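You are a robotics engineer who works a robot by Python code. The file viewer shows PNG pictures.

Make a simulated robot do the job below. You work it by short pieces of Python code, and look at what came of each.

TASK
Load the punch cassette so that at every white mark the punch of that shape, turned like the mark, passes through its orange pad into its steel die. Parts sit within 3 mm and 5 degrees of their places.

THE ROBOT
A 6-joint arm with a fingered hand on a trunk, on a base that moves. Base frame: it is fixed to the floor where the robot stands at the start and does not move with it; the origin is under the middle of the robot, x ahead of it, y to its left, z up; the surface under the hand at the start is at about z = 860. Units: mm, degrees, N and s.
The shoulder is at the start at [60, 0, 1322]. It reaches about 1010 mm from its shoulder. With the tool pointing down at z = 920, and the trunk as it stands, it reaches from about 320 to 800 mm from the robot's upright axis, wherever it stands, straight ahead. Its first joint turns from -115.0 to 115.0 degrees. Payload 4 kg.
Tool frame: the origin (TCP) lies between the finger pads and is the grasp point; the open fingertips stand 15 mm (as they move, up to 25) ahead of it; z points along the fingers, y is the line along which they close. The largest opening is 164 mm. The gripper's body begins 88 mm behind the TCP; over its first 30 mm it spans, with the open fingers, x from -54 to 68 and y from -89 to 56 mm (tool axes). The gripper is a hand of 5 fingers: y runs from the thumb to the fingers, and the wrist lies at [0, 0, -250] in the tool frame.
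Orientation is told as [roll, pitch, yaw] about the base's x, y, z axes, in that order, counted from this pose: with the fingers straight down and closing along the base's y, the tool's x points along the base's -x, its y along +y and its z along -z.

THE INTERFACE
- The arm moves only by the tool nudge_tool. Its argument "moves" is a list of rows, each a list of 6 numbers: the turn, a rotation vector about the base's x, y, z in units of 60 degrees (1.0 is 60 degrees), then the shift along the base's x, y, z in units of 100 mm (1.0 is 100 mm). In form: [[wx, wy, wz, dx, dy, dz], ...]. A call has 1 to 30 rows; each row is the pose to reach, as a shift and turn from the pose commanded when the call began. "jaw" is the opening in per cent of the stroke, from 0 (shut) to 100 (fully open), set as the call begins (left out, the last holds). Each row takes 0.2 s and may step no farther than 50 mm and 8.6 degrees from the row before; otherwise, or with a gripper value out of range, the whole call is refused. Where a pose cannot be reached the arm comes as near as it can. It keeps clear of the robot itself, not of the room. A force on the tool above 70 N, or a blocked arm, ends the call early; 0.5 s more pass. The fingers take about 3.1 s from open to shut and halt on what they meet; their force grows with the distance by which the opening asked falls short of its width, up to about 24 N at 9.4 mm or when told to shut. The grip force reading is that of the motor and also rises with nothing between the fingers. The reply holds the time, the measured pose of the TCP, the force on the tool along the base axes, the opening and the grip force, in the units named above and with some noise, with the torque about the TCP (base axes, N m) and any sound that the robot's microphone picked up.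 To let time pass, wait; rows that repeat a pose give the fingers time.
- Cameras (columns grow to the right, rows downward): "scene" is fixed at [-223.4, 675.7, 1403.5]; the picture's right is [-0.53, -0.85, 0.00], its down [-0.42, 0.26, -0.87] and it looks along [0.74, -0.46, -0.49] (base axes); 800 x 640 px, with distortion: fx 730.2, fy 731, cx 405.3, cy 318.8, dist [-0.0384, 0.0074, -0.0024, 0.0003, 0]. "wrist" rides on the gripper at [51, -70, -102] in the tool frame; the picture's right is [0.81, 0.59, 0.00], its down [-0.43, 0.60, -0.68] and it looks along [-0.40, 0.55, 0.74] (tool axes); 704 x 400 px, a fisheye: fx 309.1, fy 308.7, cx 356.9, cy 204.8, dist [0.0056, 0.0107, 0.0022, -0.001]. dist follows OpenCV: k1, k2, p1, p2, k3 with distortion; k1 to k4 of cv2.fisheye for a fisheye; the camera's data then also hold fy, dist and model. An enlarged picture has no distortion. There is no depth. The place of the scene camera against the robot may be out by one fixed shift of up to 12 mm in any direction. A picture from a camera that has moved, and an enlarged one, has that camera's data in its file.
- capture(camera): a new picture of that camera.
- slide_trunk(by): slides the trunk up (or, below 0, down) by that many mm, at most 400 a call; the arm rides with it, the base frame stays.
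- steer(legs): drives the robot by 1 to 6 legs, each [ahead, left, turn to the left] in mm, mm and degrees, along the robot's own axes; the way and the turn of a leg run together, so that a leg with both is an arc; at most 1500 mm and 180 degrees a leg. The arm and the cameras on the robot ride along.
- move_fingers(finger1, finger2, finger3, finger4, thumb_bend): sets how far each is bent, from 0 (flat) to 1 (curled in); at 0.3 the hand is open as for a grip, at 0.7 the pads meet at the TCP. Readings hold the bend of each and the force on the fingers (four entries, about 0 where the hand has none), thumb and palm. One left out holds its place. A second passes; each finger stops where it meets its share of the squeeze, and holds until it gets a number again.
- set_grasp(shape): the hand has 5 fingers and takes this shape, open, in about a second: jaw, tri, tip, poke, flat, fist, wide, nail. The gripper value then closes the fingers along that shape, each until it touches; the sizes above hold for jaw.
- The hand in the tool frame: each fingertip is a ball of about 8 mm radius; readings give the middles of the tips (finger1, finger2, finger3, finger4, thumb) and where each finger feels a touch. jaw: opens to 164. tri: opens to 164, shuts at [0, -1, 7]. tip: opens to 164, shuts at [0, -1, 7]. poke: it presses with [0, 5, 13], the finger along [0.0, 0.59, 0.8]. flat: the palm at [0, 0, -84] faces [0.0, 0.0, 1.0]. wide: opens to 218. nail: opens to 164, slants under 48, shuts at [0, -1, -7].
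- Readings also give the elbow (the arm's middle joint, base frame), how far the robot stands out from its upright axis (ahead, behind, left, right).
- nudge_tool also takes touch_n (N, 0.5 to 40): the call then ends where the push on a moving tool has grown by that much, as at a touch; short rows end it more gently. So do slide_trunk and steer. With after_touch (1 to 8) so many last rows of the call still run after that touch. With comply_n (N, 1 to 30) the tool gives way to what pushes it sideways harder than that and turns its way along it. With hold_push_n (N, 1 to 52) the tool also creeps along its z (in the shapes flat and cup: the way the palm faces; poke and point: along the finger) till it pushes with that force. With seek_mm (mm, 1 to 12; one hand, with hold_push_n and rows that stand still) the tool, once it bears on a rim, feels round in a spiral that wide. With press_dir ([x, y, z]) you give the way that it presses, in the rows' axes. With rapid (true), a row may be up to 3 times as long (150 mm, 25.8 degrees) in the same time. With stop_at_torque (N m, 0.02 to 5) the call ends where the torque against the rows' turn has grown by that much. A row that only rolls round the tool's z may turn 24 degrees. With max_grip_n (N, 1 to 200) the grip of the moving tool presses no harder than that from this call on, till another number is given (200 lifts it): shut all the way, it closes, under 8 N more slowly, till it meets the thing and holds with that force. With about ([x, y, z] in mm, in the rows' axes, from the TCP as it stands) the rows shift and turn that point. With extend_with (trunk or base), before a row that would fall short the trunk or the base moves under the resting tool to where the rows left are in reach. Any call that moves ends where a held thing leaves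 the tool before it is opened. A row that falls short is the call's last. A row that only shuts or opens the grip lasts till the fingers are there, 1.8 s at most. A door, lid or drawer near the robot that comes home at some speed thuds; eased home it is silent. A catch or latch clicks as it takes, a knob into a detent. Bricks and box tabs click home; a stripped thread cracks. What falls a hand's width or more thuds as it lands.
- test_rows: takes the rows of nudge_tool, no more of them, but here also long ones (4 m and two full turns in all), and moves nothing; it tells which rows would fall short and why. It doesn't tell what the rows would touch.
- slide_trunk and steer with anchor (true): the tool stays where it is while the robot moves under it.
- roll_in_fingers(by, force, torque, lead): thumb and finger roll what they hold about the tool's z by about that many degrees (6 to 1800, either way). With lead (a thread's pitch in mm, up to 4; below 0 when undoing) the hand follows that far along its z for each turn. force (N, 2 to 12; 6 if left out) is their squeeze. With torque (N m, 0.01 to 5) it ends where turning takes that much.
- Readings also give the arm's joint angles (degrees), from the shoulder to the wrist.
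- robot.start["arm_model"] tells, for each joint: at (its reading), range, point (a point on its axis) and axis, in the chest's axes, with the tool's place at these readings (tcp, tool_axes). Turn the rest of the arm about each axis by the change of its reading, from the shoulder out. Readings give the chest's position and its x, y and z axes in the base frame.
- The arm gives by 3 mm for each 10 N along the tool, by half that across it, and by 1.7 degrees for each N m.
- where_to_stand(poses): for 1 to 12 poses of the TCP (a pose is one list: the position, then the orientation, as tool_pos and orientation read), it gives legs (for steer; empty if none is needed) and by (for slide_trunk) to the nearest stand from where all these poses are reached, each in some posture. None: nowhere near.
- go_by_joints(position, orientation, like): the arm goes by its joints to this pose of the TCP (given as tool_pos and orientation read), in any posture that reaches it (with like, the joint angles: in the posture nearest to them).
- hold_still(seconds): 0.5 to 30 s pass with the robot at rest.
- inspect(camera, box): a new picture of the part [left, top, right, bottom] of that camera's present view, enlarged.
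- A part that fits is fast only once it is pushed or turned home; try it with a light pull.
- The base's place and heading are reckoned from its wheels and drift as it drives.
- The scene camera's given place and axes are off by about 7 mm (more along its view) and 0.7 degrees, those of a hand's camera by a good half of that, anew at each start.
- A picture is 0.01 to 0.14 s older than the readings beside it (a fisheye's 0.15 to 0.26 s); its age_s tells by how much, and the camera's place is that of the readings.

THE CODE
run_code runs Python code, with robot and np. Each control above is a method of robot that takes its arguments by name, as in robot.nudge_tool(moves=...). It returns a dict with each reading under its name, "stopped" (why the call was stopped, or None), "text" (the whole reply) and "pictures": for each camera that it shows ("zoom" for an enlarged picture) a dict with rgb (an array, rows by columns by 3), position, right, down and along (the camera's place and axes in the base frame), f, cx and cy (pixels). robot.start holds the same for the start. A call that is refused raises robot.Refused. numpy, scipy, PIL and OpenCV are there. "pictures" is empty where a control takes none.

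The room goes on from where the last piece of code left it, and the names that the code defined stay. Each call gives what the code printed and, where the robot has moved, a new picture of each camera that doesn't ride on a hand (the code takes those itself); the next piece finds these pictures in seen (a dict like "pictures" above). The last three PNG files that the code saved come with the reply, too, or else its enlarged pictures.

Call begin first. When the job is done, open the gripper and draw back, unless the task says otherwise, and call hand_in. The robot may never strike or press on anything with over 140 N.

Request:
begin()

```text
The code runs in /workdir/runs/start0.
time: 0.0
tool_pos: [507.9, -104.4, 1124.8]
orientation: [-0.1, 0.1, 0.0]
ft_force: [-0.3, -0.6, 1.4]
moment: [-0.01, 0.01, 0.01]
opening: 164.1
grasp_force: 0.0
shape: jaw
bend: [0.3, 0.3, 0.3, 0.3, 0.3]
finger forces: [0.1, 0.0, 0.0, 0.0, 0.0, 0.0]
fingertips: [[85.1, -27.6, 7.1], [51.9, 73.4, 7.1], [-53.0, 72.8, 6.7], [-84.8, -28.4, 7.3], [0.4, -89.4, 6.9]]
joint angles: [13.1, 19.2, 0.0, 117.4, 0.0, 43.4, -103.1]
elbow: [207.1, -35.4, 1643.2]
trunk travel left (down, up): [-850.0, 140.0]
robot x, y, heading: [-0.9, -3.4, -0.3]
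stands out: [605.0, 308.0, 308.0, 308.0]
chest position: [2.6, 1.4, 1322.8]
chest axes: [[1.0, 0.0, -0.0012], [0.0, 1.0, -0.0005], [0.0012, 0.0005, 1.0]]
at 0 s; pictures: scene
```

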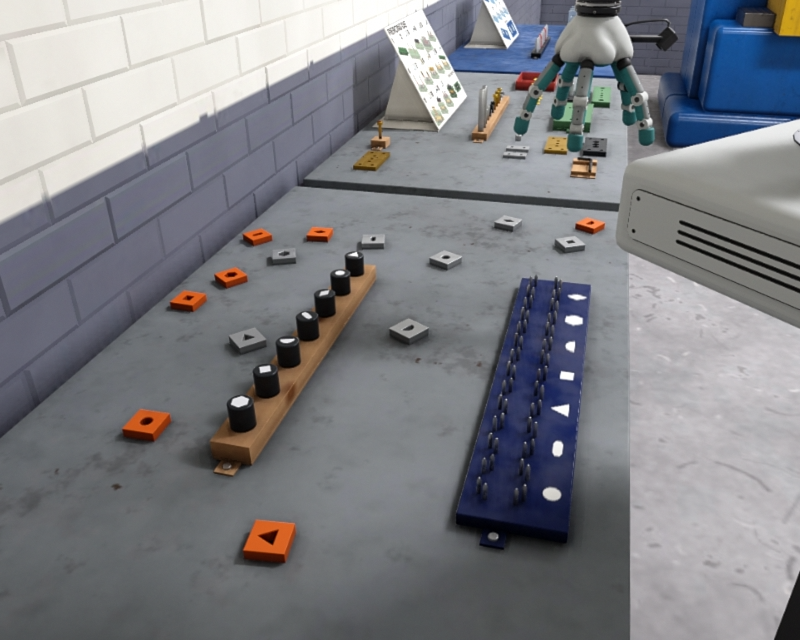

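```python
import json
print({k:(v if k!='pictures' else None) for k,v in robot.start.items() if k not in ('text',)})
from PIL import Image
def save(p,name):
    Image.fromarray(np.asarray(p['rgb']).astype(np.uint8)).save(name)
r=robot.capture(camera='wrist')
p=r['pictures']['wrist']; print({k:v for k,v in p.items() if k!='rgb'}); save(p,'w0.png')
r=robot.inspect(camera='scene',box=[430,260,630,560]); save(r['pictures']['zoom'],'z1.png'); print({k:v for k,v in r['pictures']['zoom'].items() if k!='rgb'}, r['pictures']['zoom']['rgb'].shape)
r=robot.inspect(camera='scene',box=[150,210,470,480]); save(r['pictures']['zoom'],'z2.png')
```

```text
{'stopped': None, 'time': 0.0, 'tool_pos': [507.9, -104.4, 1124.8], 'orientation': [-0.1, 0.1, 0.0], 'ft_force': [-0.3, -0.6, 1.4], 'moment': [-0.01, 0.01, 0.01], 'opening': 164.1, 'grasp_force': 0.0, 'shape': 'jaw', 'bend': [0.3, 0.3, 0.3, 0.3, 0.3], 'finger forces': [0.1, 0.0, 0.0, 0.0, 0.0, 0.0], 'fingertips': [[85.1, -27.6, 7.1], [51.9, 73.4, 7.1], [-53.0, 72.8, 6.7], [-84.8, -28.4, 7.3], [0.4, -89.4, 6.9]], 'joint angles': [13.1, 19.2, 0.0, 117.4, 0.0, 43.4, -103.1], 'elbow': [207.1, -35.4, 1643.2], 'trunk travel left (down, up)': [-850.0, 140.0], 'robot x, y, heading': [-0.9, -3.4, -0.3], 'stands out': [605.0, 308.0, 308.0, 308.0], 'chest position': [2.6, 1.4, 1322.8], 'chest axes': [[1.0, 0.0, -0.0012], [0.0, 1.0, -0.0005], [0.0012, 0.0005, 1.0]], 'pictures': None, 'arm_model': {'at': [13.15, 19.22, 0.0, 117.35, 0.0, 43.41, -103.15], 'range': [[-112.0, 112.0], [-18.0, 155.0], [0.0, 0.0], [2.0, 147.0], [-164.0, 164.0], [-81.0, 81.0], [-172.0, 172.0]], 'point': [[58.5, -0.6, -99.6], [58.4, -0.6, 0.4], [92.2, -8.6, 100.4], [206.9, -35.6, 320.8], [321.1, -62.2, 253.8], [505.4, -105.1, 54.3], [505.5, -105.0, -15.7]], 'axis': [[0.0012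, 0.0005, -1.0], [0.2274, 0.9738, 0.0007], [0.0, 0.0, 0.0], [0.2274, 0.9738, 0.0007], [0.6702, -0.156, -0.7256], [0.2274, 0.9738, 0.0007], [0.0015, 0.0004, -1.0]], 'slides': [False, False, False, False, False, False, False], 'tcp': [505.7, -105.0, -195.7], 'tool_axes': [[-1.0, -0.0001, -0.0015], [-0.0001, 1.0, 0.0004], [0.0015, 0.0004, -1.0]]}}
{'position': array([ 458.7, -174.8, 1227. ]), 'right': array([-0.8089,  0.5879, -0.0014]), 'down': array([0.4322, 0.5963, 0.6765]), 'along': array([ 0.3986,  0.5466, -0.7364]), 'f': 309.1, 'cx': 356.9, 'cy': 204.8, 'fy': 308.7, 'dist': array([ 0.0056,  0.0107,  0.0022, -0.001 ]), 'model': 'fisheye', 'age_s': 0.251}
{'position': array([-223.4,  675.7, 1403.5]), 'right': array([-0.528 , -0.8493,  0.    ]), 'down': array([-0.4157,  0.2584, -0.872 ]), 'along': array([ 0.7406, -0.4604, -0.4895]), 'f': 1545.8, 'cx': 133.8, 'cy': 124.3, 'age_s': 0.024} (640, 800, 3)
at 0 s; pictures: w0.png, z1.png, z2.png
```

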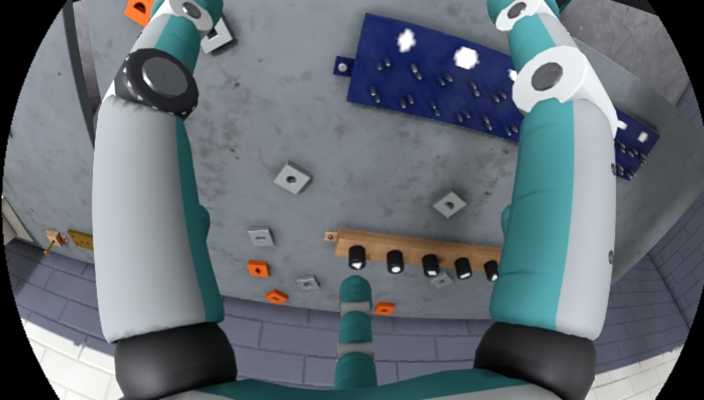

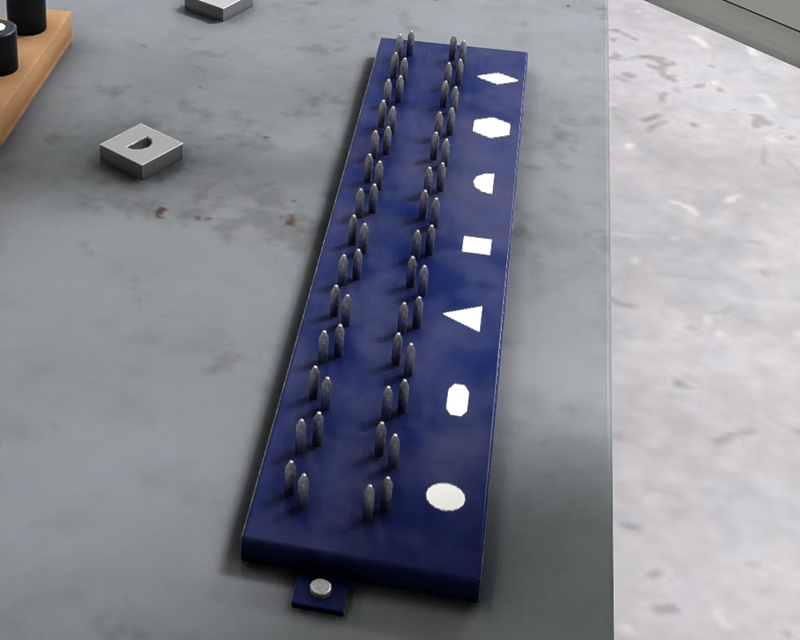

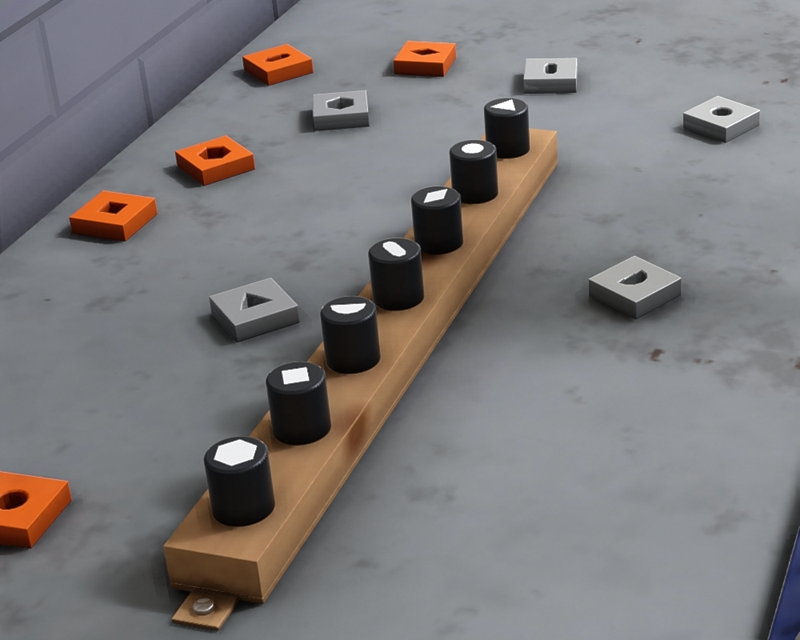

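```python
import cv2, time
from scipy.spatial.transform import Rotation as Rot
def cam_R(p): return np.array([p['right'],p['down'],p['along']],float)
def proj(p,P):
    P=np.asarray(P,float); sh=P.shape[:-1]; P=P.reshape(-1,3)
    Q=(P-np.asarray(p['position']))@cam_R(p).T
    fx=p['f']; fy=p.get('fy',fx)
    if p.get('model')=='fisheye':
        r=np.hypot(Q[:,0],Q[:,1]); th=np.arctan2(r,Q[:,2]); k=p['dist']
        td=th*(1+k[0]*th**2+k[1]*th**4+k[2]*th**6+k[3]*th**8)
        s=td/np.maximum(r,1e-9); x=Q[:,0]*s; y=Q[:,1]*s
    else:
        x=Q[:,0]/Q[:,2]; y=Q[:,1]/Q[:,2]
        if 'dist' in p and p['dist'] is not None:
            k1,k2,p1,p2,k3=p['dist']; r2=x*x+y*y; d=1+k1*r2+k2*r2**2+k3*r2**3
            x,y=x*d+2*p1*x*y+p2*(r2+2*x*x), y*d+p1*(r2+2*y*y)+2*p2*x*y
    return np.stack([fx*x+p['cx'],fy*y+p['cy']],-1).reshape(sh+(2,))
def ray(p,uv):
    uv=np.asarray(uv,float).reshape(-1,2)
    fx=p['f']; fy=p.get('fy',fx)
    x=(uv[:,0]-p['cx'])/fx; y=(uv[:,1]-p['cy'])/fy
    if p.get('model')=='fisheye':
        td=np.hypot(x,y); th=td.copy(); k=p['dist']
        for i in range(20): th=td/(1+k[0]*th**2+k[1]*th**4+k[2]*th**6+k[3]*th**8)
        s=np.sin(th)/np.maximum(td,1e-9); Q=np.stack([x*s,y*s,np.cos(th)],-1)
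    else:
        if 'dist' in p and p['dist'] is not None:
            k1,k2,p1,p2,k3=p['dist']; x0,y0=x.copy(),y.copy()
            for i in range(20):
                r2=x*x+y*y; d=1+k1*r2+k2*r2**2+k3*r2**3
                x,y=(x0-2*p1*x*y-p2*(r2+2*x*x))/d,(y0-p1*(r2+2*y*y)-2*p2*x*y)/d
        Q=np.stack([x,y,np.ones_like(x)],-1)
    D=Q@np.linalg.inv(cam_R(p)).T
    return D/np.linalg.norm(D,axis=1,keepdims=True)
def onz(p,uv,z):
    D=ray(p,uv); C=np.asarray(p['position'],float)
    return C+D*((z-C[2])/D[:,2])[:,None]
def ortho(p,cx,cy,z,w,h,res,ang=0):
    # picture: up = direction ang (deg from +x), right = ang-90
    a=np.radians(ang); up=np.array([np.cos(a),np.sin(a)]); rt=np.array([np.sin(a),-np.cos(a)])
    W=int(w/res);H=int(h/res)
    u,v=np.meshgrid((np.arange(W)-(W-1)/2)*res,((H-1)/2-np.arange(H))*res)
    P=np.stack([cx+u*rt[0]+v*up[0],cy+u*rt[1]+v*up[1],np.full_like(u,z)],-1)
    m=proj(p,P).astype(np.float32)
    return cv2.remap(np.asarray(p['rgb']).astype(np.uint8),m[...,0],m[...,1],cv2.INTER_CUBIC)
sc=robot.start['pictures']['scene']
print({k:v for k,v in sc.items() if k!='rgb'})
for n,uv in dict(edge1=(630,600),edge2=(628,260),cas1=(457,522),cas2=(567,541),cas3=(590,290),rack1=(212,458),rack2=(376,277),ptri=(269,545),pround=(146,428),dhalf=(408,335),p_half=(590,228),d1=(569,247),d2=(508,226),d3=(445,262)).items():
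    print(n,onz(sc,uv,860).round(0))
o=ortho(sc,600,0,865,1300,1100,1.2)
Image.fromarray(o).save('o.png')
```

```text
{'position': array([-223.4,  675.7, 1403.5]), 'right': array([-0.528 , -0.8493,  0.    ]), 'down': array([-0.4157,  0.2584, -0.872 ]), 'along': array([ 0.7406, -0.4604, -0.4895]), 'f': 730.2, 'cx': 405.3, 'cy': 318.8, 'fy': 731.0, 'dist': array([-0.0384,  0.0074, -0.0024,  0.0003,  0.    ]), 'model': 'radial', 'age_s': 0.024}
edge1 [[ 48. 267. 860.]]
edge2 [[ 571. -285.  860.]]
cas1 [[212. 343. 860.]]
cas2 [[133. 266. 860.]]
cas3 [[ 521. -143.  860.]]
rack1 [[440. 523. 860.]]
rack2 [[748. 130. 860.]]
ptri [[284. 519. 860.]]
pround [[535. 573. 860.]]
dhalf [[556. 187. 860.]]
p_half [[ 716. -334.  860.]]
d1 [[ 669. -235.  860.]]
d2 [[ 808. -204.  860.]]
d3 [[736.  -3. 860.]]
at 0 s; pictures: o.png
```

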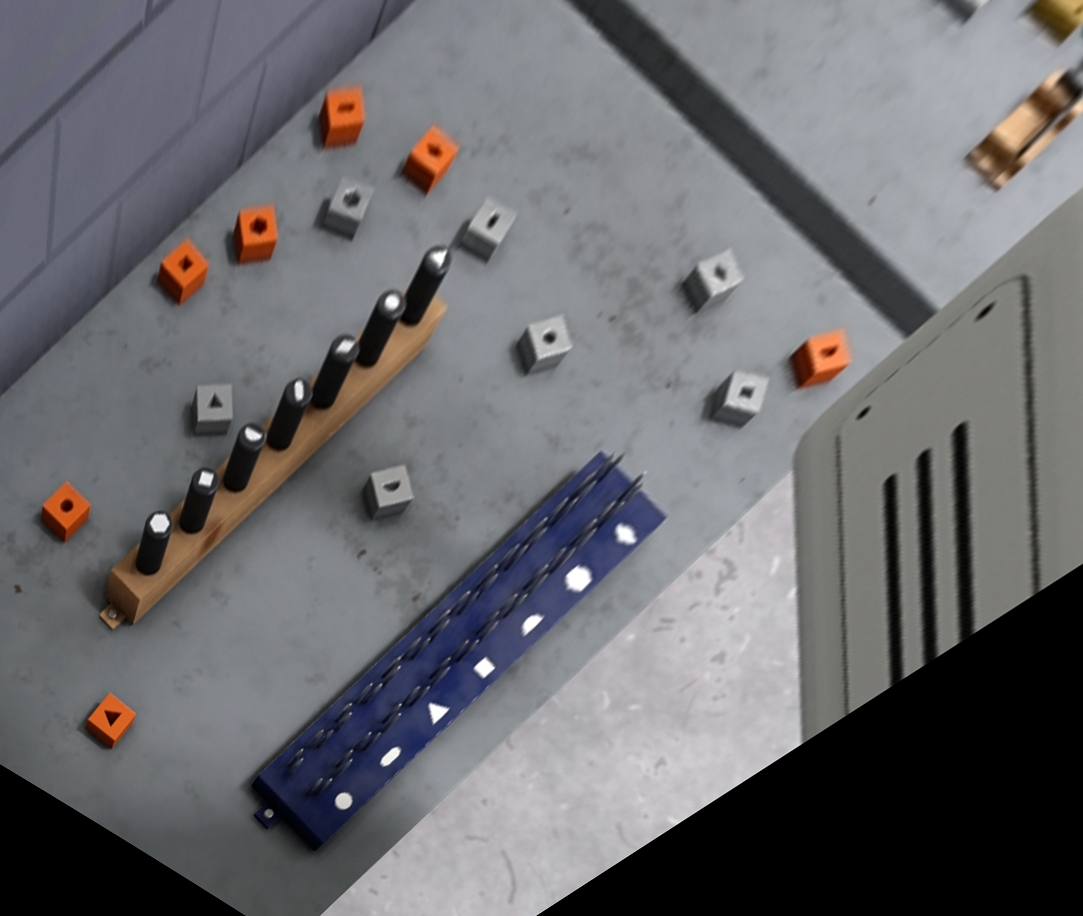

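```python
import datetime
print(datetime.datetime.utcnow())
R0=np.diag([-1.,1,-1])
def ori2R(o): return Rot.from_euler('xyz',o,degrees=True).as_matrix()@R0
def R2ori(R): return Rot.from_matrix(R@R0).as_euler('xyz',degrees=True)
for P in ([1020,235,870],[960,130,870],[840,430,870],[535,573,870],[284,519,870],[716,-334,870],[200,280,900],[500,-60,900]):
    r=robot.where_to_stand(poses=[P+[0,0,0]])
    print(P,r['text'])
r=robot.inspect(camera='scene',box=[455,440,555,520]); save(r['pictures']['zoom'],'z1.png')
r=robot.inspect(camera='scene',box=[200,360,330,470]); save(r['pictures']['zoom'],'z2.png')
r=robot.inspect(camera='scene',box=[210,490,330,586]); save(r['pictures']['zoom'],'z3.png')
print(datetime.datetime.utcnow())
```

```text
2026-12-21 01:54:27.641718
[1020, 235, 870] legs: [[375.0, -150.0, 0.0], [0.0, 0.0, 30.0]]
by: -200.0
[960, 130, 870] legs: [[375.0, -150.0, 0.0], [0.0, 0.0, 30.0]]
by: -100.0
[840, 430, 870] legs: [[225.0, 0.0, 0.0], [0.0, 0.0, 30.0]]
by: -200.0
[535, 573, 870] legs: [[75.0, 150.0, 0.0], [0.0, 0.0, 15.0]]
by: 0.0
[284, 519, 870] legs: []
by: 0.0
[716, -334, 870] legs: [[150.0, -75.0, 0.0]]
by: 0.0
[200, 280, 900] legs: []
by: 0.0
[500, -60, 900] legs: []
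by: 0.0
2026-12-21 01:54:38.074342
at 0 s; pictures: scene, z1.png, z2.png, z3.png
```

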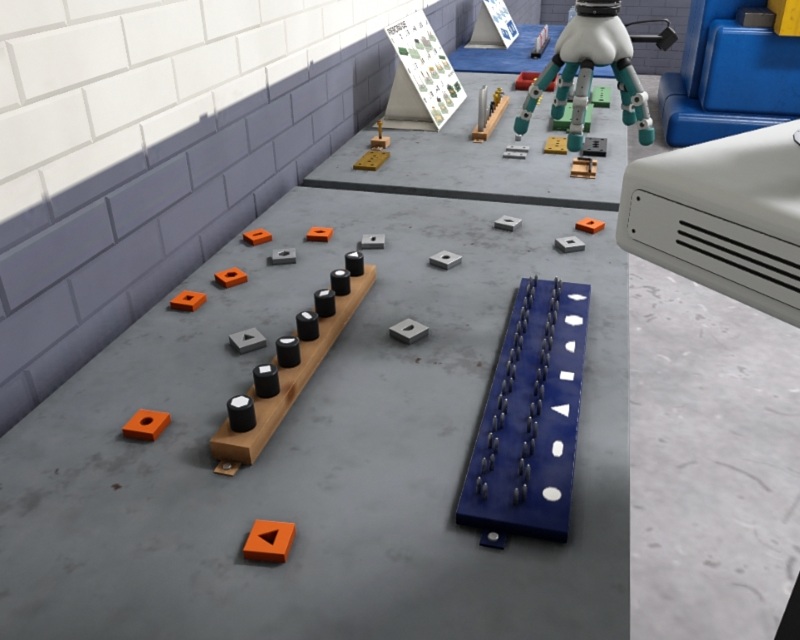

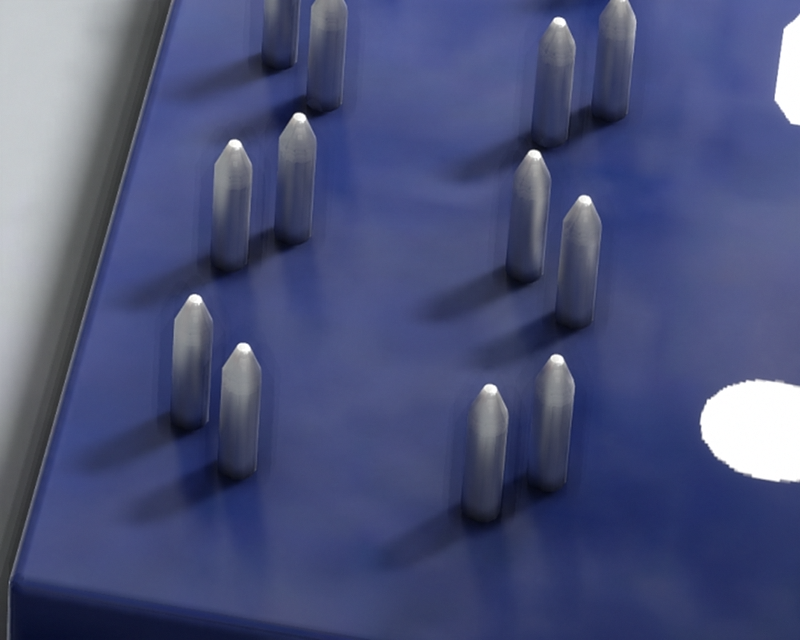

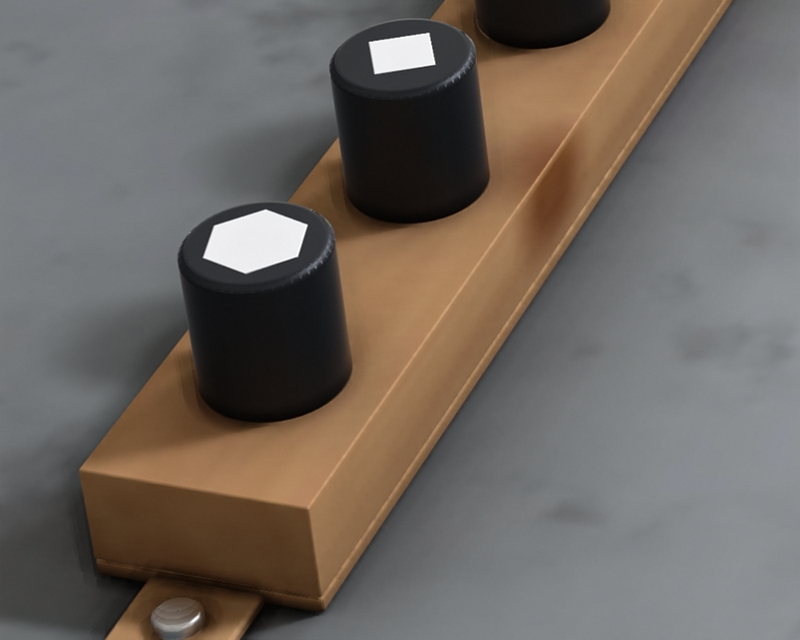

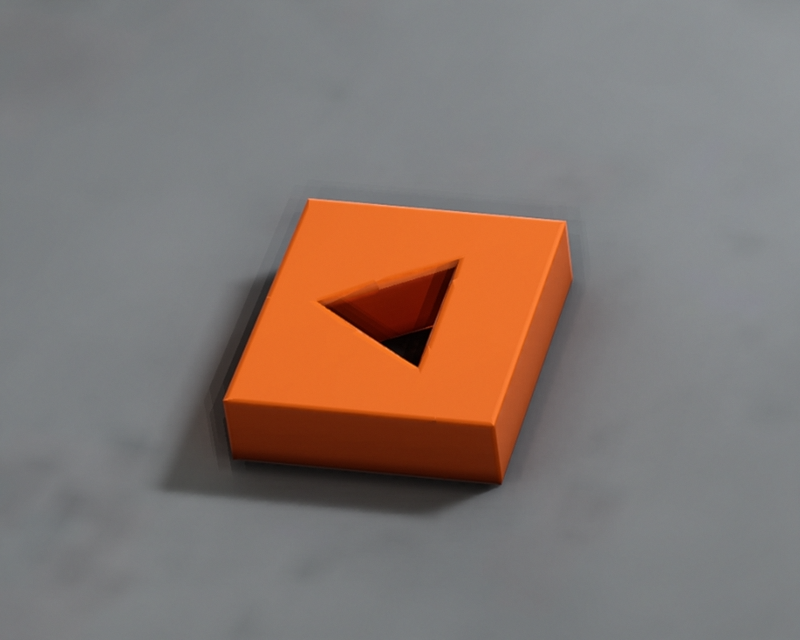

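```python
S={}
def upd(r):
    S['r']=r; S['p']=np.array(r['tool_pos'],float); S['R']=ori2R(r['orientation']); S['o']=np.array(r['orientation'],float)
    if r.get('stopped'): print('STOPPED:',r['stopped'])
    return r
upd(robot.start)
def brief(r=None):
    r=r or S['r']
    print('t',r['time'],'pos',r['tool_pos'],'ori',r['orientation'],'F',r['ft_force'],'M',r['moment'],'open',r['opening'],'gf',r['grasp_force'],'ff',r['finger forces'])
def nudge(rows,**k):
    rows=[[float(v) for v in row] for row in rows]
    return upd(robot.nudge_tool(moves=rows,**k))
def mkrows(d,w=(0,0,0),step=40,astep=7.5,hold=0):
    d=np.asarray(d,float); w=np.asarray(w,float)
    n=int(max(1,np.ceil(np.linalg.norm(d)/step),np.ceil(np.linalg.norm(w)/astep)))
    rows=[list(w*(i/n)/60)+list(d*(i/n)/100) for i in range(1,n+1)]
    return rows+[rows[-1]]*hold
def rel(d,w=(0,0,0),step=40,astep=7.5,hold=0,**k):
    return nudge(mkrows(d,w,step,astep,hold),**k)
def still(n=2,**k): return nudge([[0]*6]*n,**k)
r=upd(robot.set_grasp(shape='tip')); print(r['text'])
r=robot.capture(camera='wrist'); save(r['pictures']['wrist'],'w0.png')
r=still(10,jaw=30); print(r['text']); print(r['pictures'].keys())
r=robot.capture(camera='wrist'); save(r['pictures']['wrist'],'w1.png')
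r=robot.inspect(camera='scene',box=[490,0,690,160]); save(r['pictures']['zoom'],'z1.png')
```

```text
time: 0.9
tool_pos: [507.7, -104.2, 1125.0]
orientation: [-0.2, 0.1, 0.0]
ft_force: [0.2, 0.8, 0.1]
moment: [0.0, -0.02, -0.01]
opening: 164.1
grasp_force: 0.0
shape: tip
bend: [0.0, 0.3, 0.3, 0.0, 0.22]
finger forces: [0.0, 0.0, 0.0, 0.0, 0.1, 0.1]
fingertips: [[112.3, -36.7, -9.4], [51.9, 73.4, 7.1], [-53.0, 72.8, 6.7], [-112.1, -36.9, -9.5], [0.4, -89.4, 6.9]]
joint angles: [13.1, 19.2, 0.0, 117.4, -0.1, 43.5, -103.1]
elbow: [207.1, -35.4, 1643.2]
trunk travel left (down, up): [-850.0, 140.0]
robot x, y, heading: [-0.9, -3.4, -0.3]
stands out: [633.0, 308.0, 308.0, 308.0]
chest position: [2.6, 1.4, 1322.8]
chest axes: [[1.0, 0.0, -0.0012], [0.0, 1.0, -0.0005], [0.0012, 0.0005, 1.0]]
time: 5.6
tool_pos: [508.5, -104.0, 1125.3]
orientation: [-0.2, 0.1, 0.0]
ft_force: [0.4, 0.7, 0.1]
mean force: [0.13, 0.11, 0.0]
moment: [0.05, -0.05, -0.01]
opening: 49.8
grasp_force: 0.0
shape: tip
bend: [0.0, 0.58, 0.58, 0.0, 0.58]
finger forces: [0.0, 0.0, 0.1, 0.0, 0.0, 0.0]
fingertips: [[113.1, -37.0, -10.8], [18.4, 26.0, 6.1], [-18.8, 25.1, 6.5], [-113.7, -37.1, -10.2], [-0.1, -33.2, 7.3]]
joint angles: [13.2, 19.1, 0.0, 117.5, -0.1, 43.5, -103.2]
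elbow: [206.4, -36.5, 1642.0]
joints allow a turn about the tool's z of: [270.0, -70.0]
trunk travel left (down, up): [-850.0, 140.0]
robot x, y, heading: [-0.9, -3.4, -0.3]
stands out: [634.0, 308.0, 308.0, 308.0]
chest position: [2.6, 1.4, 1322.8]
chest axes: [[1.0, 0.0, -0.0012], [0.0, 1.0, -0.0005], [0.0012, 0.0005, 1.0]]
dict_keys([])
at 6 s; pictures: scene, w0.png, w1.png, z1.png
```

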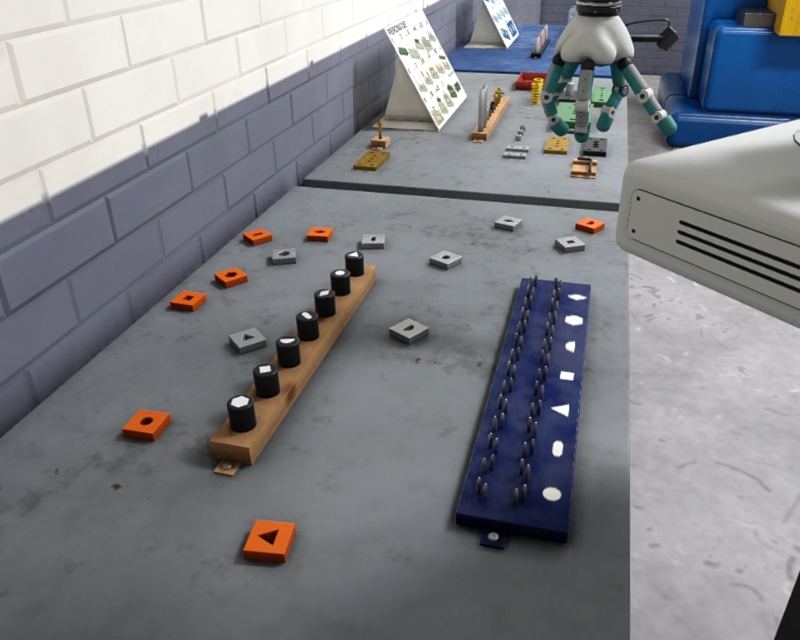

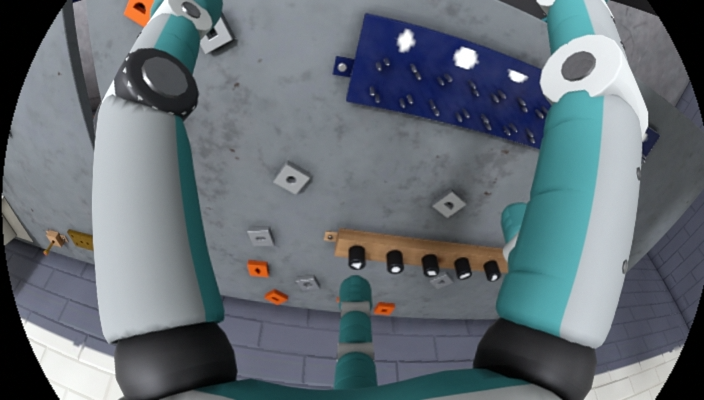

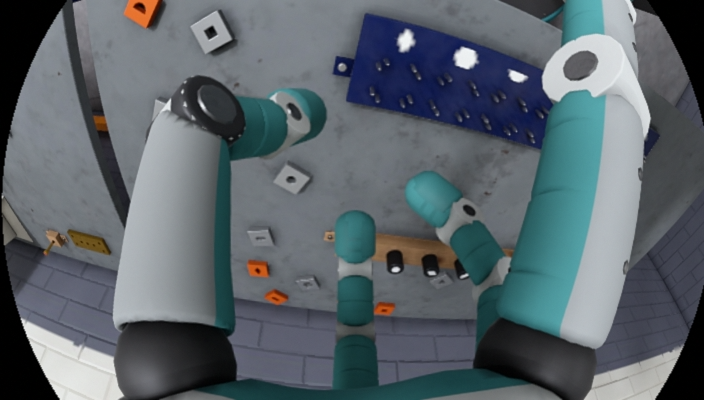

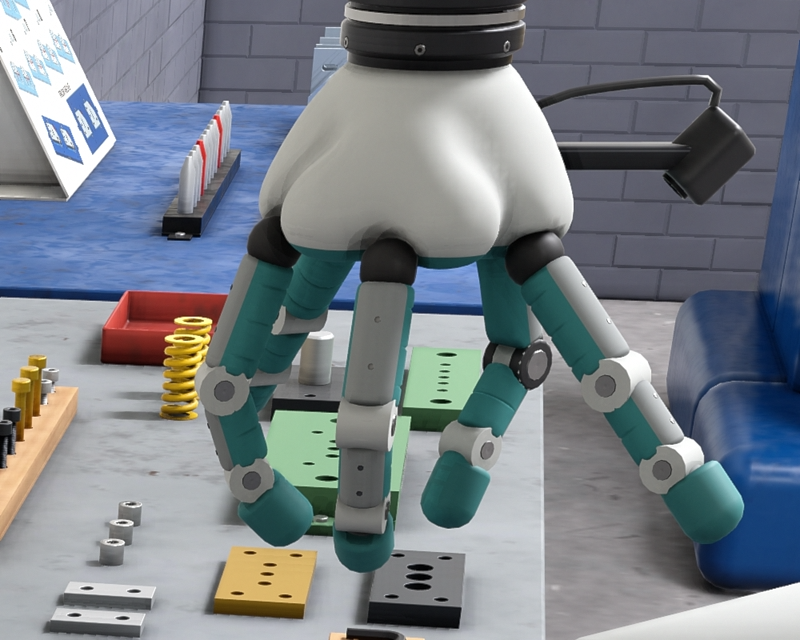

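```python
def wrap(a): return (a+180)%360-180
def basepose():
    r=S['r']; c=np.array(r['chest position'],float); ax=np.array(r['chest axes'],float)
    return c[:2], np.degrees(np.arctan2(ax[0][1],ax[0][0]))
def shoulder():
    c,h=basepose(); return c+58.5*np.array([np.cos(np.radians(h)),np.sin(np.radians(h))])
def j6for(P,yaw):
    s=shoulder(); az=np.degrees(np.arctan2(P[1]-s[1],P[0]-s[0]))
    return wrap(-90-yaw+az)
def goto(P,yaw,step=40,astep=7.5,fine=True,polar=None,tol=0.35,**k):
    """tool pointing down; P target, yaw target (deg). keeps j6 within range."""
    P=np.asarray(P,float); p0=S['p'].copy(); y0=S['o'][2]; s=shoulder()
    j6t=j6for(P,yaw); j60=S['r']['joint angles'][6]
    assert abs(j6t)<171, f'j6 {j6t}'
    a0=np.degrees(np.arctan2(*(p0[:2]-s)[::-1])); a1=np.degrees(np.arctan2(*(P[:2]-s)[::-1])); da=wrap(a1-a0)
    dy=-(j6t-j60)+da
    dy=dy+wrap(yaw-(y0+dy))
    r0=np.linalg.norm(p0[:2]-s); r1=np.linalg.norm(P[:2]-s)
    if polar is None: polar=abs(da)>25
    L=np.linalg.norm(P-p0) if not polar else np.hypot(np.hypot(np.radians(da)*max(r0,r1),r1-r0),P[2]-p0[2])
    n=int(max(1,np.ceil(L/step),np.ceil(abs(dy)/astep)))
    way=[]
    for i in range(1,n+1):
        t=i/n
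        if polar:
            a=np.radians(a0+da*t); rr=r0+(r1-r0)*t; q=np.array([s[0]+rr*np.cos(a),s[1]+rr*np.sin(a),p0[2]+(P[2]-p0[2])*t])
        else: q=p0+(P-p0)*t
        way.append((q,ori2R([S['o'][0]*(1-t),S['o'][1]*(1-t),y0+dy*t])))
    pc,Rc=p0,S['R']
    for i in range(0,n,20):
        ch=way[i:i+20]
        rows=[list(np.degrees(Rot.from_matrix(R@Rc.T).as_rotvec())/60)+list((q-pc)/100) for q,R in ch]
        r=nudge(rows,**k)
        if r.get('stopped'): return r
        pc,Rc=ch[-1]
    if fine:
        for it in range(2):
            e=P-S['p']; w=np.degrees(Rot.from_matrix(ori2R([0,0,yaw])@S['R'].T).as_rotvec())
            if np.linalg.norm(e)>15: print('far off',e); break
            if np.linalg.norm(e)<tol*2 and np.linalg.norm(w)<0.3: break
            r=rel(e,w)
    return S['r']
def wcap(name=None):
    r=robot.capture(camera='wrist'); p=r['pictures']['wrist']
    if name: save(p,name)
    return p
r=still(2,jaw=100)
goto([520,-110,1150],-120); brief(); print(S['r']['joint angles'])
goto([520,-110,1150],-240); brief(); print(S['r']['joint angles'])
p=wcap('w0.png')
r=robot.inspect(camera='wrist',box=[220,60,500,340]); print(r['text'], r.keys()); z=r['pictures']['zoom']; save(z,'z1.png'); print({k:v for k,v in z.items() if k!='rgb'},z['rgb'].shape); print({k:v for k,v in p.items() if k!='rgb'})
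```

```text
t 12.5 pos [519.7, -110.3, 1148.9] ori [0.2, 0.2, -120.0] F [1.7, -0.6, 0.3] M [0.01, -0.02, 0.0] open 162.5 gf 0.1 ff [0.0, 0.0, 0.0, 0.0, 0.0, 0.0]
[13.7, 18.1, 0.0, 114.6, 0.2, 47.0, 16.3]
t 17.4 pos [519.5, -109.6, 1150.1] ori [-0.3, -0.1, 120.0] F [-0.2, -0.4, 0.3] M [0.0, -0.03, 0.02] open 162.5 gf 0.0 ff [0.0, 0.1, 0.0, 0.0, 0.1, 0.0]
[13.7, 18.0, 0.0, 114.6, 0.4, 47.2, 136.0]
2.16 times; it has an f, cx and cy of its own dict_keys(['stopped', 'text', '2.16 times; it has an f, cx and cy of its own', 'pictures'])
{'position': array([ 606.6, -119. , 1253.8]), 'right': array([-0.1023, -0.9948, -0.0044]), 'down': array([-0.7352,  0.0726,  0.6738]), 'along': array([-0.67  ,  0.0722, -0.7388]), 'f': 667.7, 'cx': 342.9, 'cy': 365.9, 'age_s': 0.25} (704, 704, 3)
{'position': array([ 606.6, -119. , 1253.8]), 'right': array([-0.1023, -0.9948, -0.0044]), 'down': array([-0.7352,  0.0726,  0.6738]), 'along': array([-0.67  ,  0.0722, -0.7388]), 'f': 309.1, 'cx': 356.9, 'cy': 204.8, 'fy': 308.7, 'dist': array([ 0.0056,  0.0107,  0.0022, -0.001 ]), 'model': 'fisheye', 'age_s': 0.25}
at 17 s; pictures: scene, w0.png, z1.png
```

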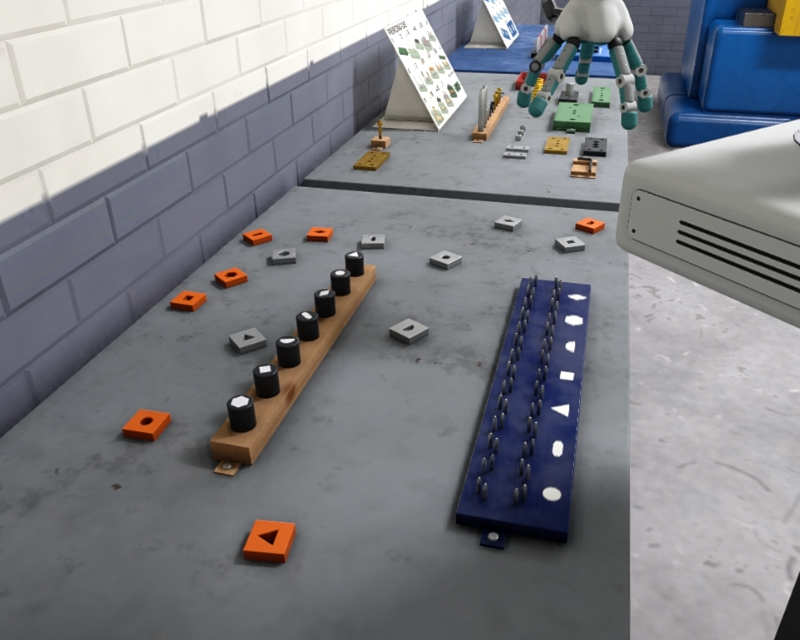

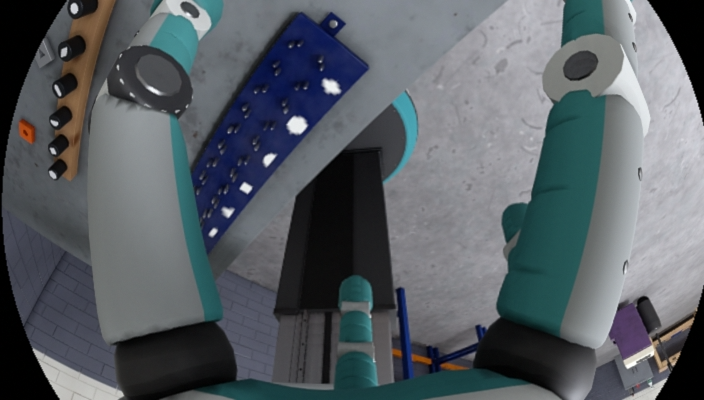

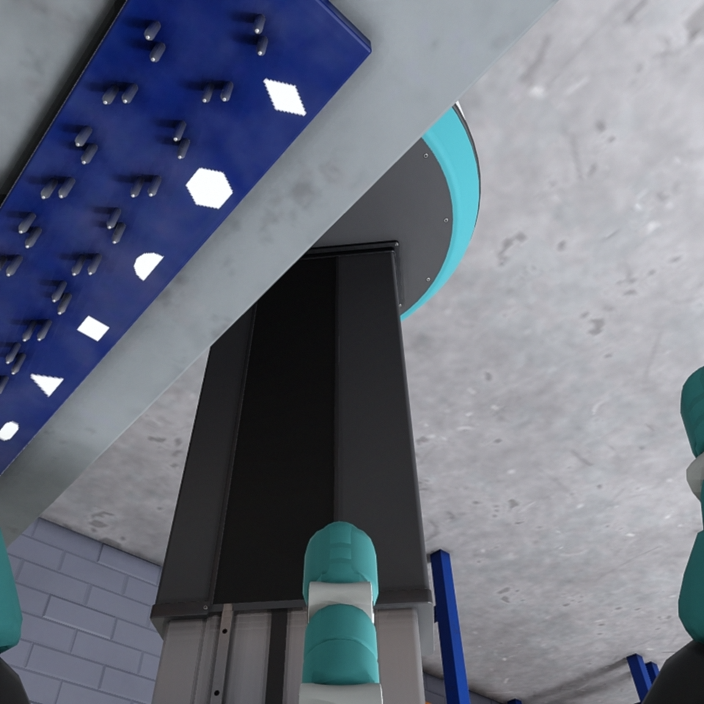

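```python
pcol=p
t0=time.time()
A=[]
for i in range(10):
    r=upd(robot.hold_still(seconds=0.5)); A.append(r['tool_pos']+r['orientation']+r['ft_force']+r['joint angles'])
A=np.array(A); print(A.mean(0).round(2)); print(A.std(0).round(3)); print(time.time()-t0)
t0=time.time()
for i in range(3):
    p=wcap(); print(p['position'],p['along'])
print(time.time()-t0)
goto([500,-20,1100],-120)
goto([490,-10,990],-100); brief()
p=wcap('w0.png')
r=robot.inspect(camera='wrist',box=[220,20,500,300]); z=r['pictures']['zoom']; save(z,'z1.png')
Rt=S['R']; print('cam in tool',Rt.T@(p['position']-S['p']), (cam_R(p)@Rt).round(4))
```

```text
[ 5.19600e+02 -1.09600e+02  1.15003e+03 -3.00000e-01 -1.00000e-01
  1.20000e+02 -4.00000e-02 -4.10000e-01  7.00000e-02  1.37000e+01
  1.80000e+01  0.00000e+00  1.14600e+02  4.00000e-01  4.72000e+01
  1.36000e+02]
[0.    0.    0.046 0.    0.    0.    0.488 0.324 0.566 0.    0.    0.
 0.    0.    0.    0.   ]
4.450462579727173
[ 606.7 -119.  1253.7] [-0.6701  0.0719 -0.7387]
[ 606.7 -119.  1253.7] [-0.6701  0.0719 -0.7387]
[ 606.7 -119.  1253.7] [-0.6701  0.0719 -0.7387]
7.327044486999512
t 29.7 pos [490.8, -9.7, 990.0] ori [0.0, 0.0, -100.1] F [0.0, 1.2, 0.5] M [-0.04, -0.01, 0.01] open 162.4 gf 0.2 ff [0.1, 0.0, 0.0, 0.0, 0.0, 0.1]
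cam in tool [  50.29875905  -68.88827795 -102.4       ] [[ 8.083e-01  5.886e-01  2.000e-04]
 [-4.333e-01  5.954e-01 -6.766e-01]
 [-3.984e-01  5.468e-01  7.364e-01]]
at 30 s; pictures: scene, w0.png, z1.png
```

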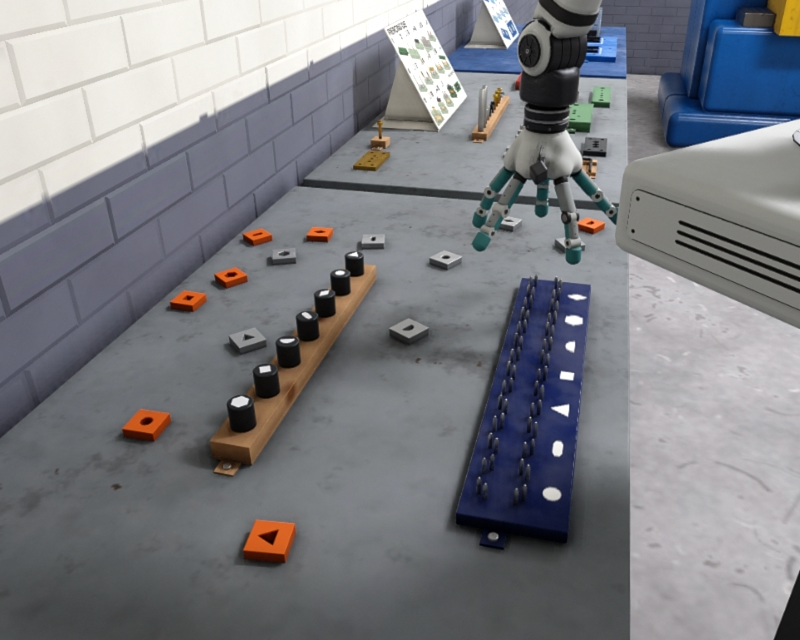

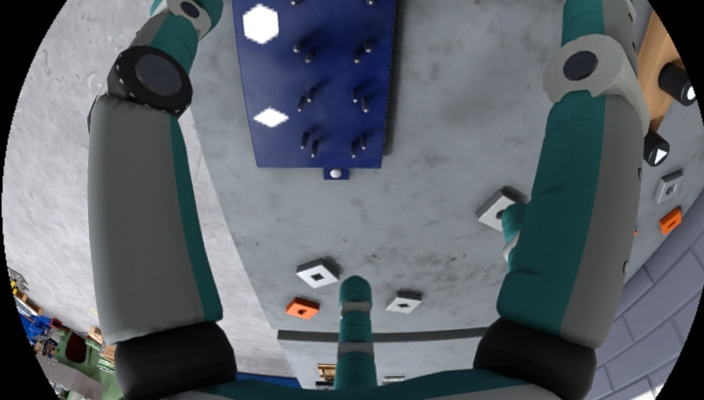

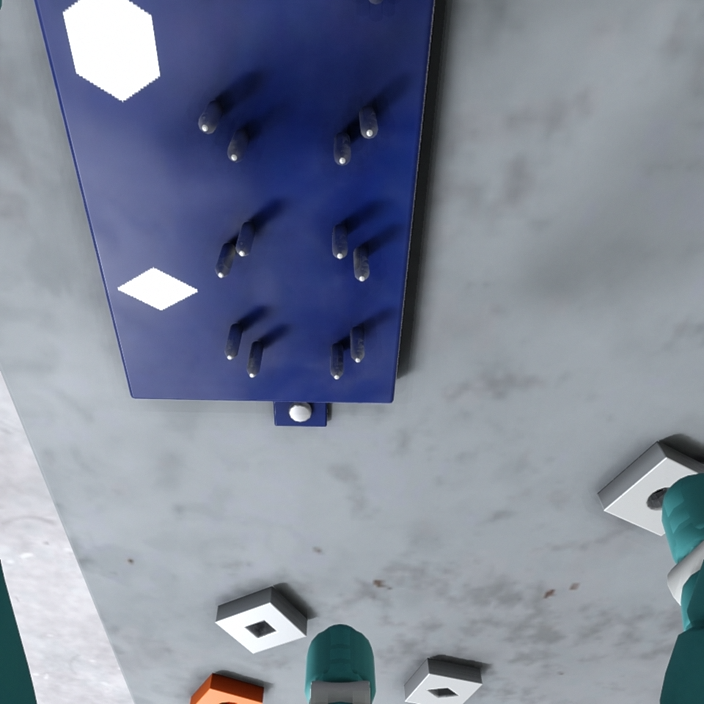

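```python
import pickle
def camdir(yaw): 
    a=np.radians(53.9+yaw); return np.array([np.cos(a),np.sin(a),0])
def lookpose(T,yaw,h,off=30):
    T=np.asarray(T,float)
    P=T-camdir(yaw)*(h*np.tan(np.radians(off))-86); P[2]=T[2]+h-102
    return P
def wzoom(box):
    r=robot.inspect(camera='wrist',box=[int(round(b)) for b in box]); z=dict(r['pictures']['zoom'])
    z['tp']=S['p'].copy(); z['tR']=S['R'].copy(); z['rd']={k:v for k,v in S['r'].items() if k not in('pictures','text')}
    return z
V=[]
T=np.array([470,-25,875.])
t0=time.time()
for yaw,h in [(-100,180),(-145,180),(-190,180),(-235,180),(-235,280),(-170,280),(-100,280),(-30,280),(50,280),(50,180),(0,180),(-50,180)]:
    P=lookpose(T,yaw,h)
    goto(P,yaw,fine=False); upd(robot.hold_still(seconds=0.5))
    z=wzoom([227,10,487,270]); z['cmd']=P; V.append(z)
    print(yaw,h,(S['p']-P).round(1),S['o'],(S['R'].T@(z['position']-S['p'])).round(2),round(time.time()-t0))
def sheet(ims,ncol,name,size=None):
    ims=[np.asarray(i).astype(np.uint8) for i in ims]
    if size: ims=[cv2.resize(i,size,interpolation=cv2.INTER_AREA) for i in ims]
    while len(ims)%ncol: ims.append(np.zeros_like(ims[0]))
    Image.fromarray(np.vstack([np.hstack(ims[i:i+ncol]) for i in range(0,len(ims),ncol)])).save(name)
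sheet([ortho(z,470,-25,875,260,260,0.7,43.5) for z in V],4,'s.png')
```

```text
-100 180 [0.3 0.3 1.7] [-1.000e-01  1.000e-01 -1.001e+02] [  50.11  -68.29 -102.09] 3
-145 180 [-0.9 -2.1  0.1] [-1.000e-01 -4.000e-01 -1.443e+02] [ 51.99 -70.06 -99.04] 6
-190 180 [ 1.   0.6 -0.5] [0.000e+00 1.000e-01 1.698e+02] [  52.05  -70.3  -102.71] 9
-235 180 [-0.6 -1.2 -2.2] [3.00e-01 1.00e-01 1.25e+02] [  52.11  -73.45 -103.4 ] 13
-235 280 [0.9 1.  2.9] [-1.000e-01  0.000e+00  1.245e+02] [  53.41  -72.07 -101.07] 16
-170 280 [ 0.2 -0.  -1.6] [-3.000e-01  1.000e-01 -1.697e+02] [  52.99  -70.22 -102.44] 20
-100 280 [-0.8  0.7  0.2] [  0.2  -0.2 -99.9] [  51.95  -69.89 -100.73] 24
-30 280 [ 0.9 -0.7  1. ] [  0.    0.4 -30.5] [  50.39  -70.12 -100.95] 28
50 280 [ 0.8 -0.7 -2.3] [ 0.1 -0.1 50.3] [  51.33  -69.75 -103.01] 32
50 180 [-0.7  1.1  0.7] [ 0.1 -0.1 50.3] [  49.38  -69.43 -102.71] 36
0 180 [-1.3 -1.3  0.9] [-0.3  0.1 -0.4] [  49.6   -69.78 -102.45] 39
-50 180 [1.3 0.5 0.6] [  0.2   0.1 -50. ] [  49.98  -69.73 -101.46] 43
at 57 s; pictures: scene, s.png
```

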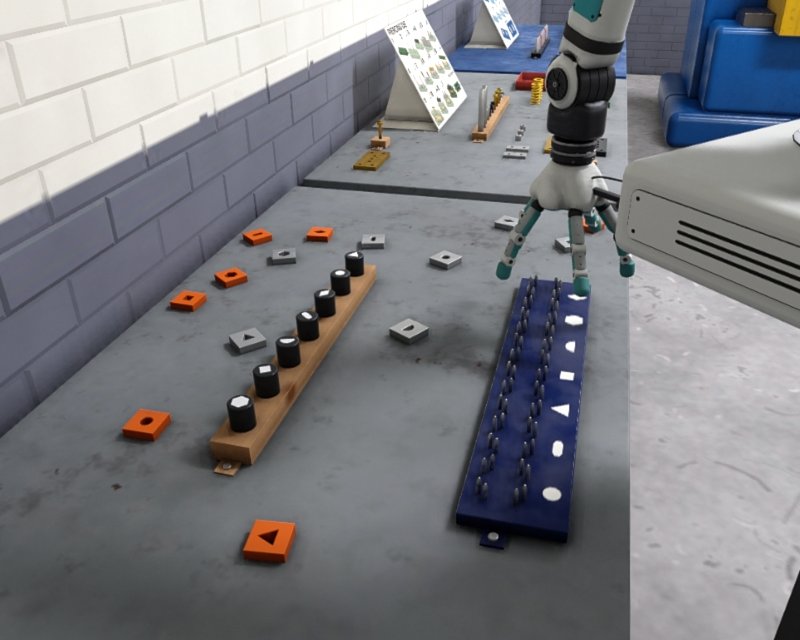

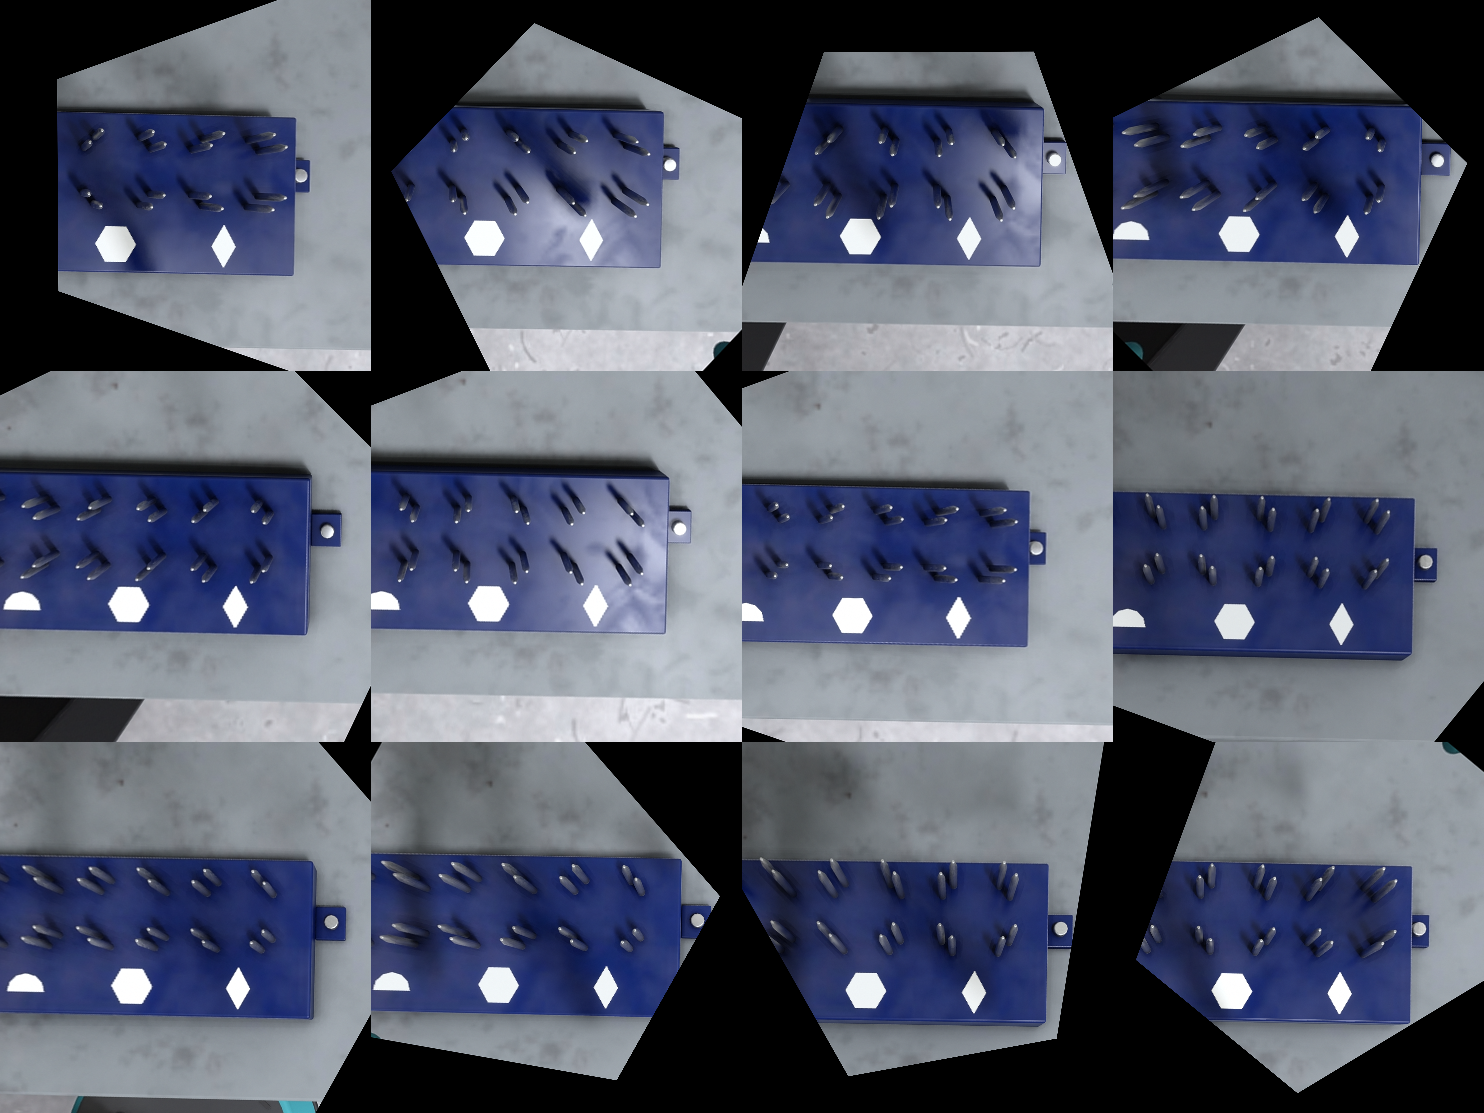

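```python
from scipy import ndimage as ndi
from scipy.optimize import least_squares
def tips_detect(z,thr=35,sig=1.6):
    g=np.asarray(z['rgb']).astype(np.float32)[...,:2].mean(2)
    d=ndi.gaussian_filter(g,sig)-ndi.gaussian_filter(g,sig*3)
    mx=(d==ndi.maximum_filter(d,9))&(d>thr*0.4)
    out=[]
    for v,u in zip(*np.nonzero(mx)):
        if u<8 or v<8 or u>g.shape[1]-9 or v>g.shape[0]-9: continue
        w=d[v-3:v+4,u-3:u+4]; w=np.maximum(w-0.6*d[v,u],0)
        yy,xx=np.mgrid[-3:4,-3:4]
        out.append((u+(w*xx).sum()/w.sum(),v+(w*yy).sum()/w.sum(),d[v,u]))
    return np.array(out)
def white_blobs(z,minarea=300):
    im=np.asarray(z['rgb']).astype(np.float32); g=im[...,:2].mean(2)
    m=(g>190).astype(np.uint8); m=cv2.morphologyEx(m,cv2.MORPH_OPEN,np.ones((3,3)))
    cs,_=cv2.findContours(m,cv2.RETR_EXTERNAL,cv2.CHAIN_APPROX_NONE)
    return [c[:,0,:].astype(float) for c in cs if cv2.contourArea(c)>minarea and c.min()>1 and c.max()<702]
def polycent(P):
    x,y=P[:,0],P[:,1]; x1,y1=np.roll(x,-1),np.roll(y,-1); c=x*y1-x1*y; A=c.sum()/2
    return np.array([((x+x1)*c).sum(),((y+y1)*c).sum()])/(6*A),abs(A)
z=V[4]
t=tips_detect(z); im=np.asarray(z['rgb']).copy()
for u,v,s in t: cv2.circle(im,(int(u),int(v)),6,(255,0,0),1)
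Image.fromarray(im).save('a.png')
for z in V:
    print([ (polycent(onz(z,c,875))[0].round(1).tolist(),round(polycent(onz(z,c,875))[1])) for c in white_blobs(z)])
z=V[9]
t=tips_detect(z); im=np.asarray(z['rgb']).copy()
for u,v,s in t: cv2.circle(im,(int(u),int(v)),6,(255,0,0),1)
Image.fromarray(im).save('b.png')
```

```text
[([457.4, -73.7], 245), ([406.4, -17.7], 516)]
[([459.0, -68.9], 247), ([408.6, -13.8], 509)]
[([411.8, -15.5], 511), ([463.1, -71.7], 247), ([544.3, -77.7], 51)]
[([365.6, 37.8], 230), ([416.7, -18.3], 506), ([467.5, -74.2], 241), ([549.6, -84.4], 44)]
[([267.9, 146.3], 232), ([318.1, 91.1], 258), ([328.2, -222.7], 218), ([368.1, 36.0], 224), ([377.2, -164.6], 335), ([418.4, -19.3], 504), ([468.4, -74.6], 245)]
[([516.5, -202.7], 174), ([467.9, -126.7], 172), ([309.9, -7.1], 168), ([463.8, -68.6], 257), ([413.3, -13.3], 513), ([362.6, 42.1], 234)]
[([687.5, 6.2], 1470), ([453.8, -70.3], 246), ([403.8, -15.3], 501), ([353.5, 39.9], 232)]
[([456.3, -79.5], 230), ([406.0, -23.9], 494), ([355.7, 31.6], 223)]
[([265.0, 138.0], 229), ([314.7, 83.6], 255), ([364.4, 28.9], 224), ([414.3, -26.0], 502), ([464.3, -81.1], 235)]
[([312.8, 86.9], 261), ([362.6, 32.0], 229), ([412.9, -23.3], 508), ([463.4, -79.0], 246)]
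[([408.3, -24.1], 516), ([459.4, -80.0], 243)]
[([456.4, -77.7], 247), ([405.6, -21.8], 515)]
at 57 s; pictures: a.png, b.png
```

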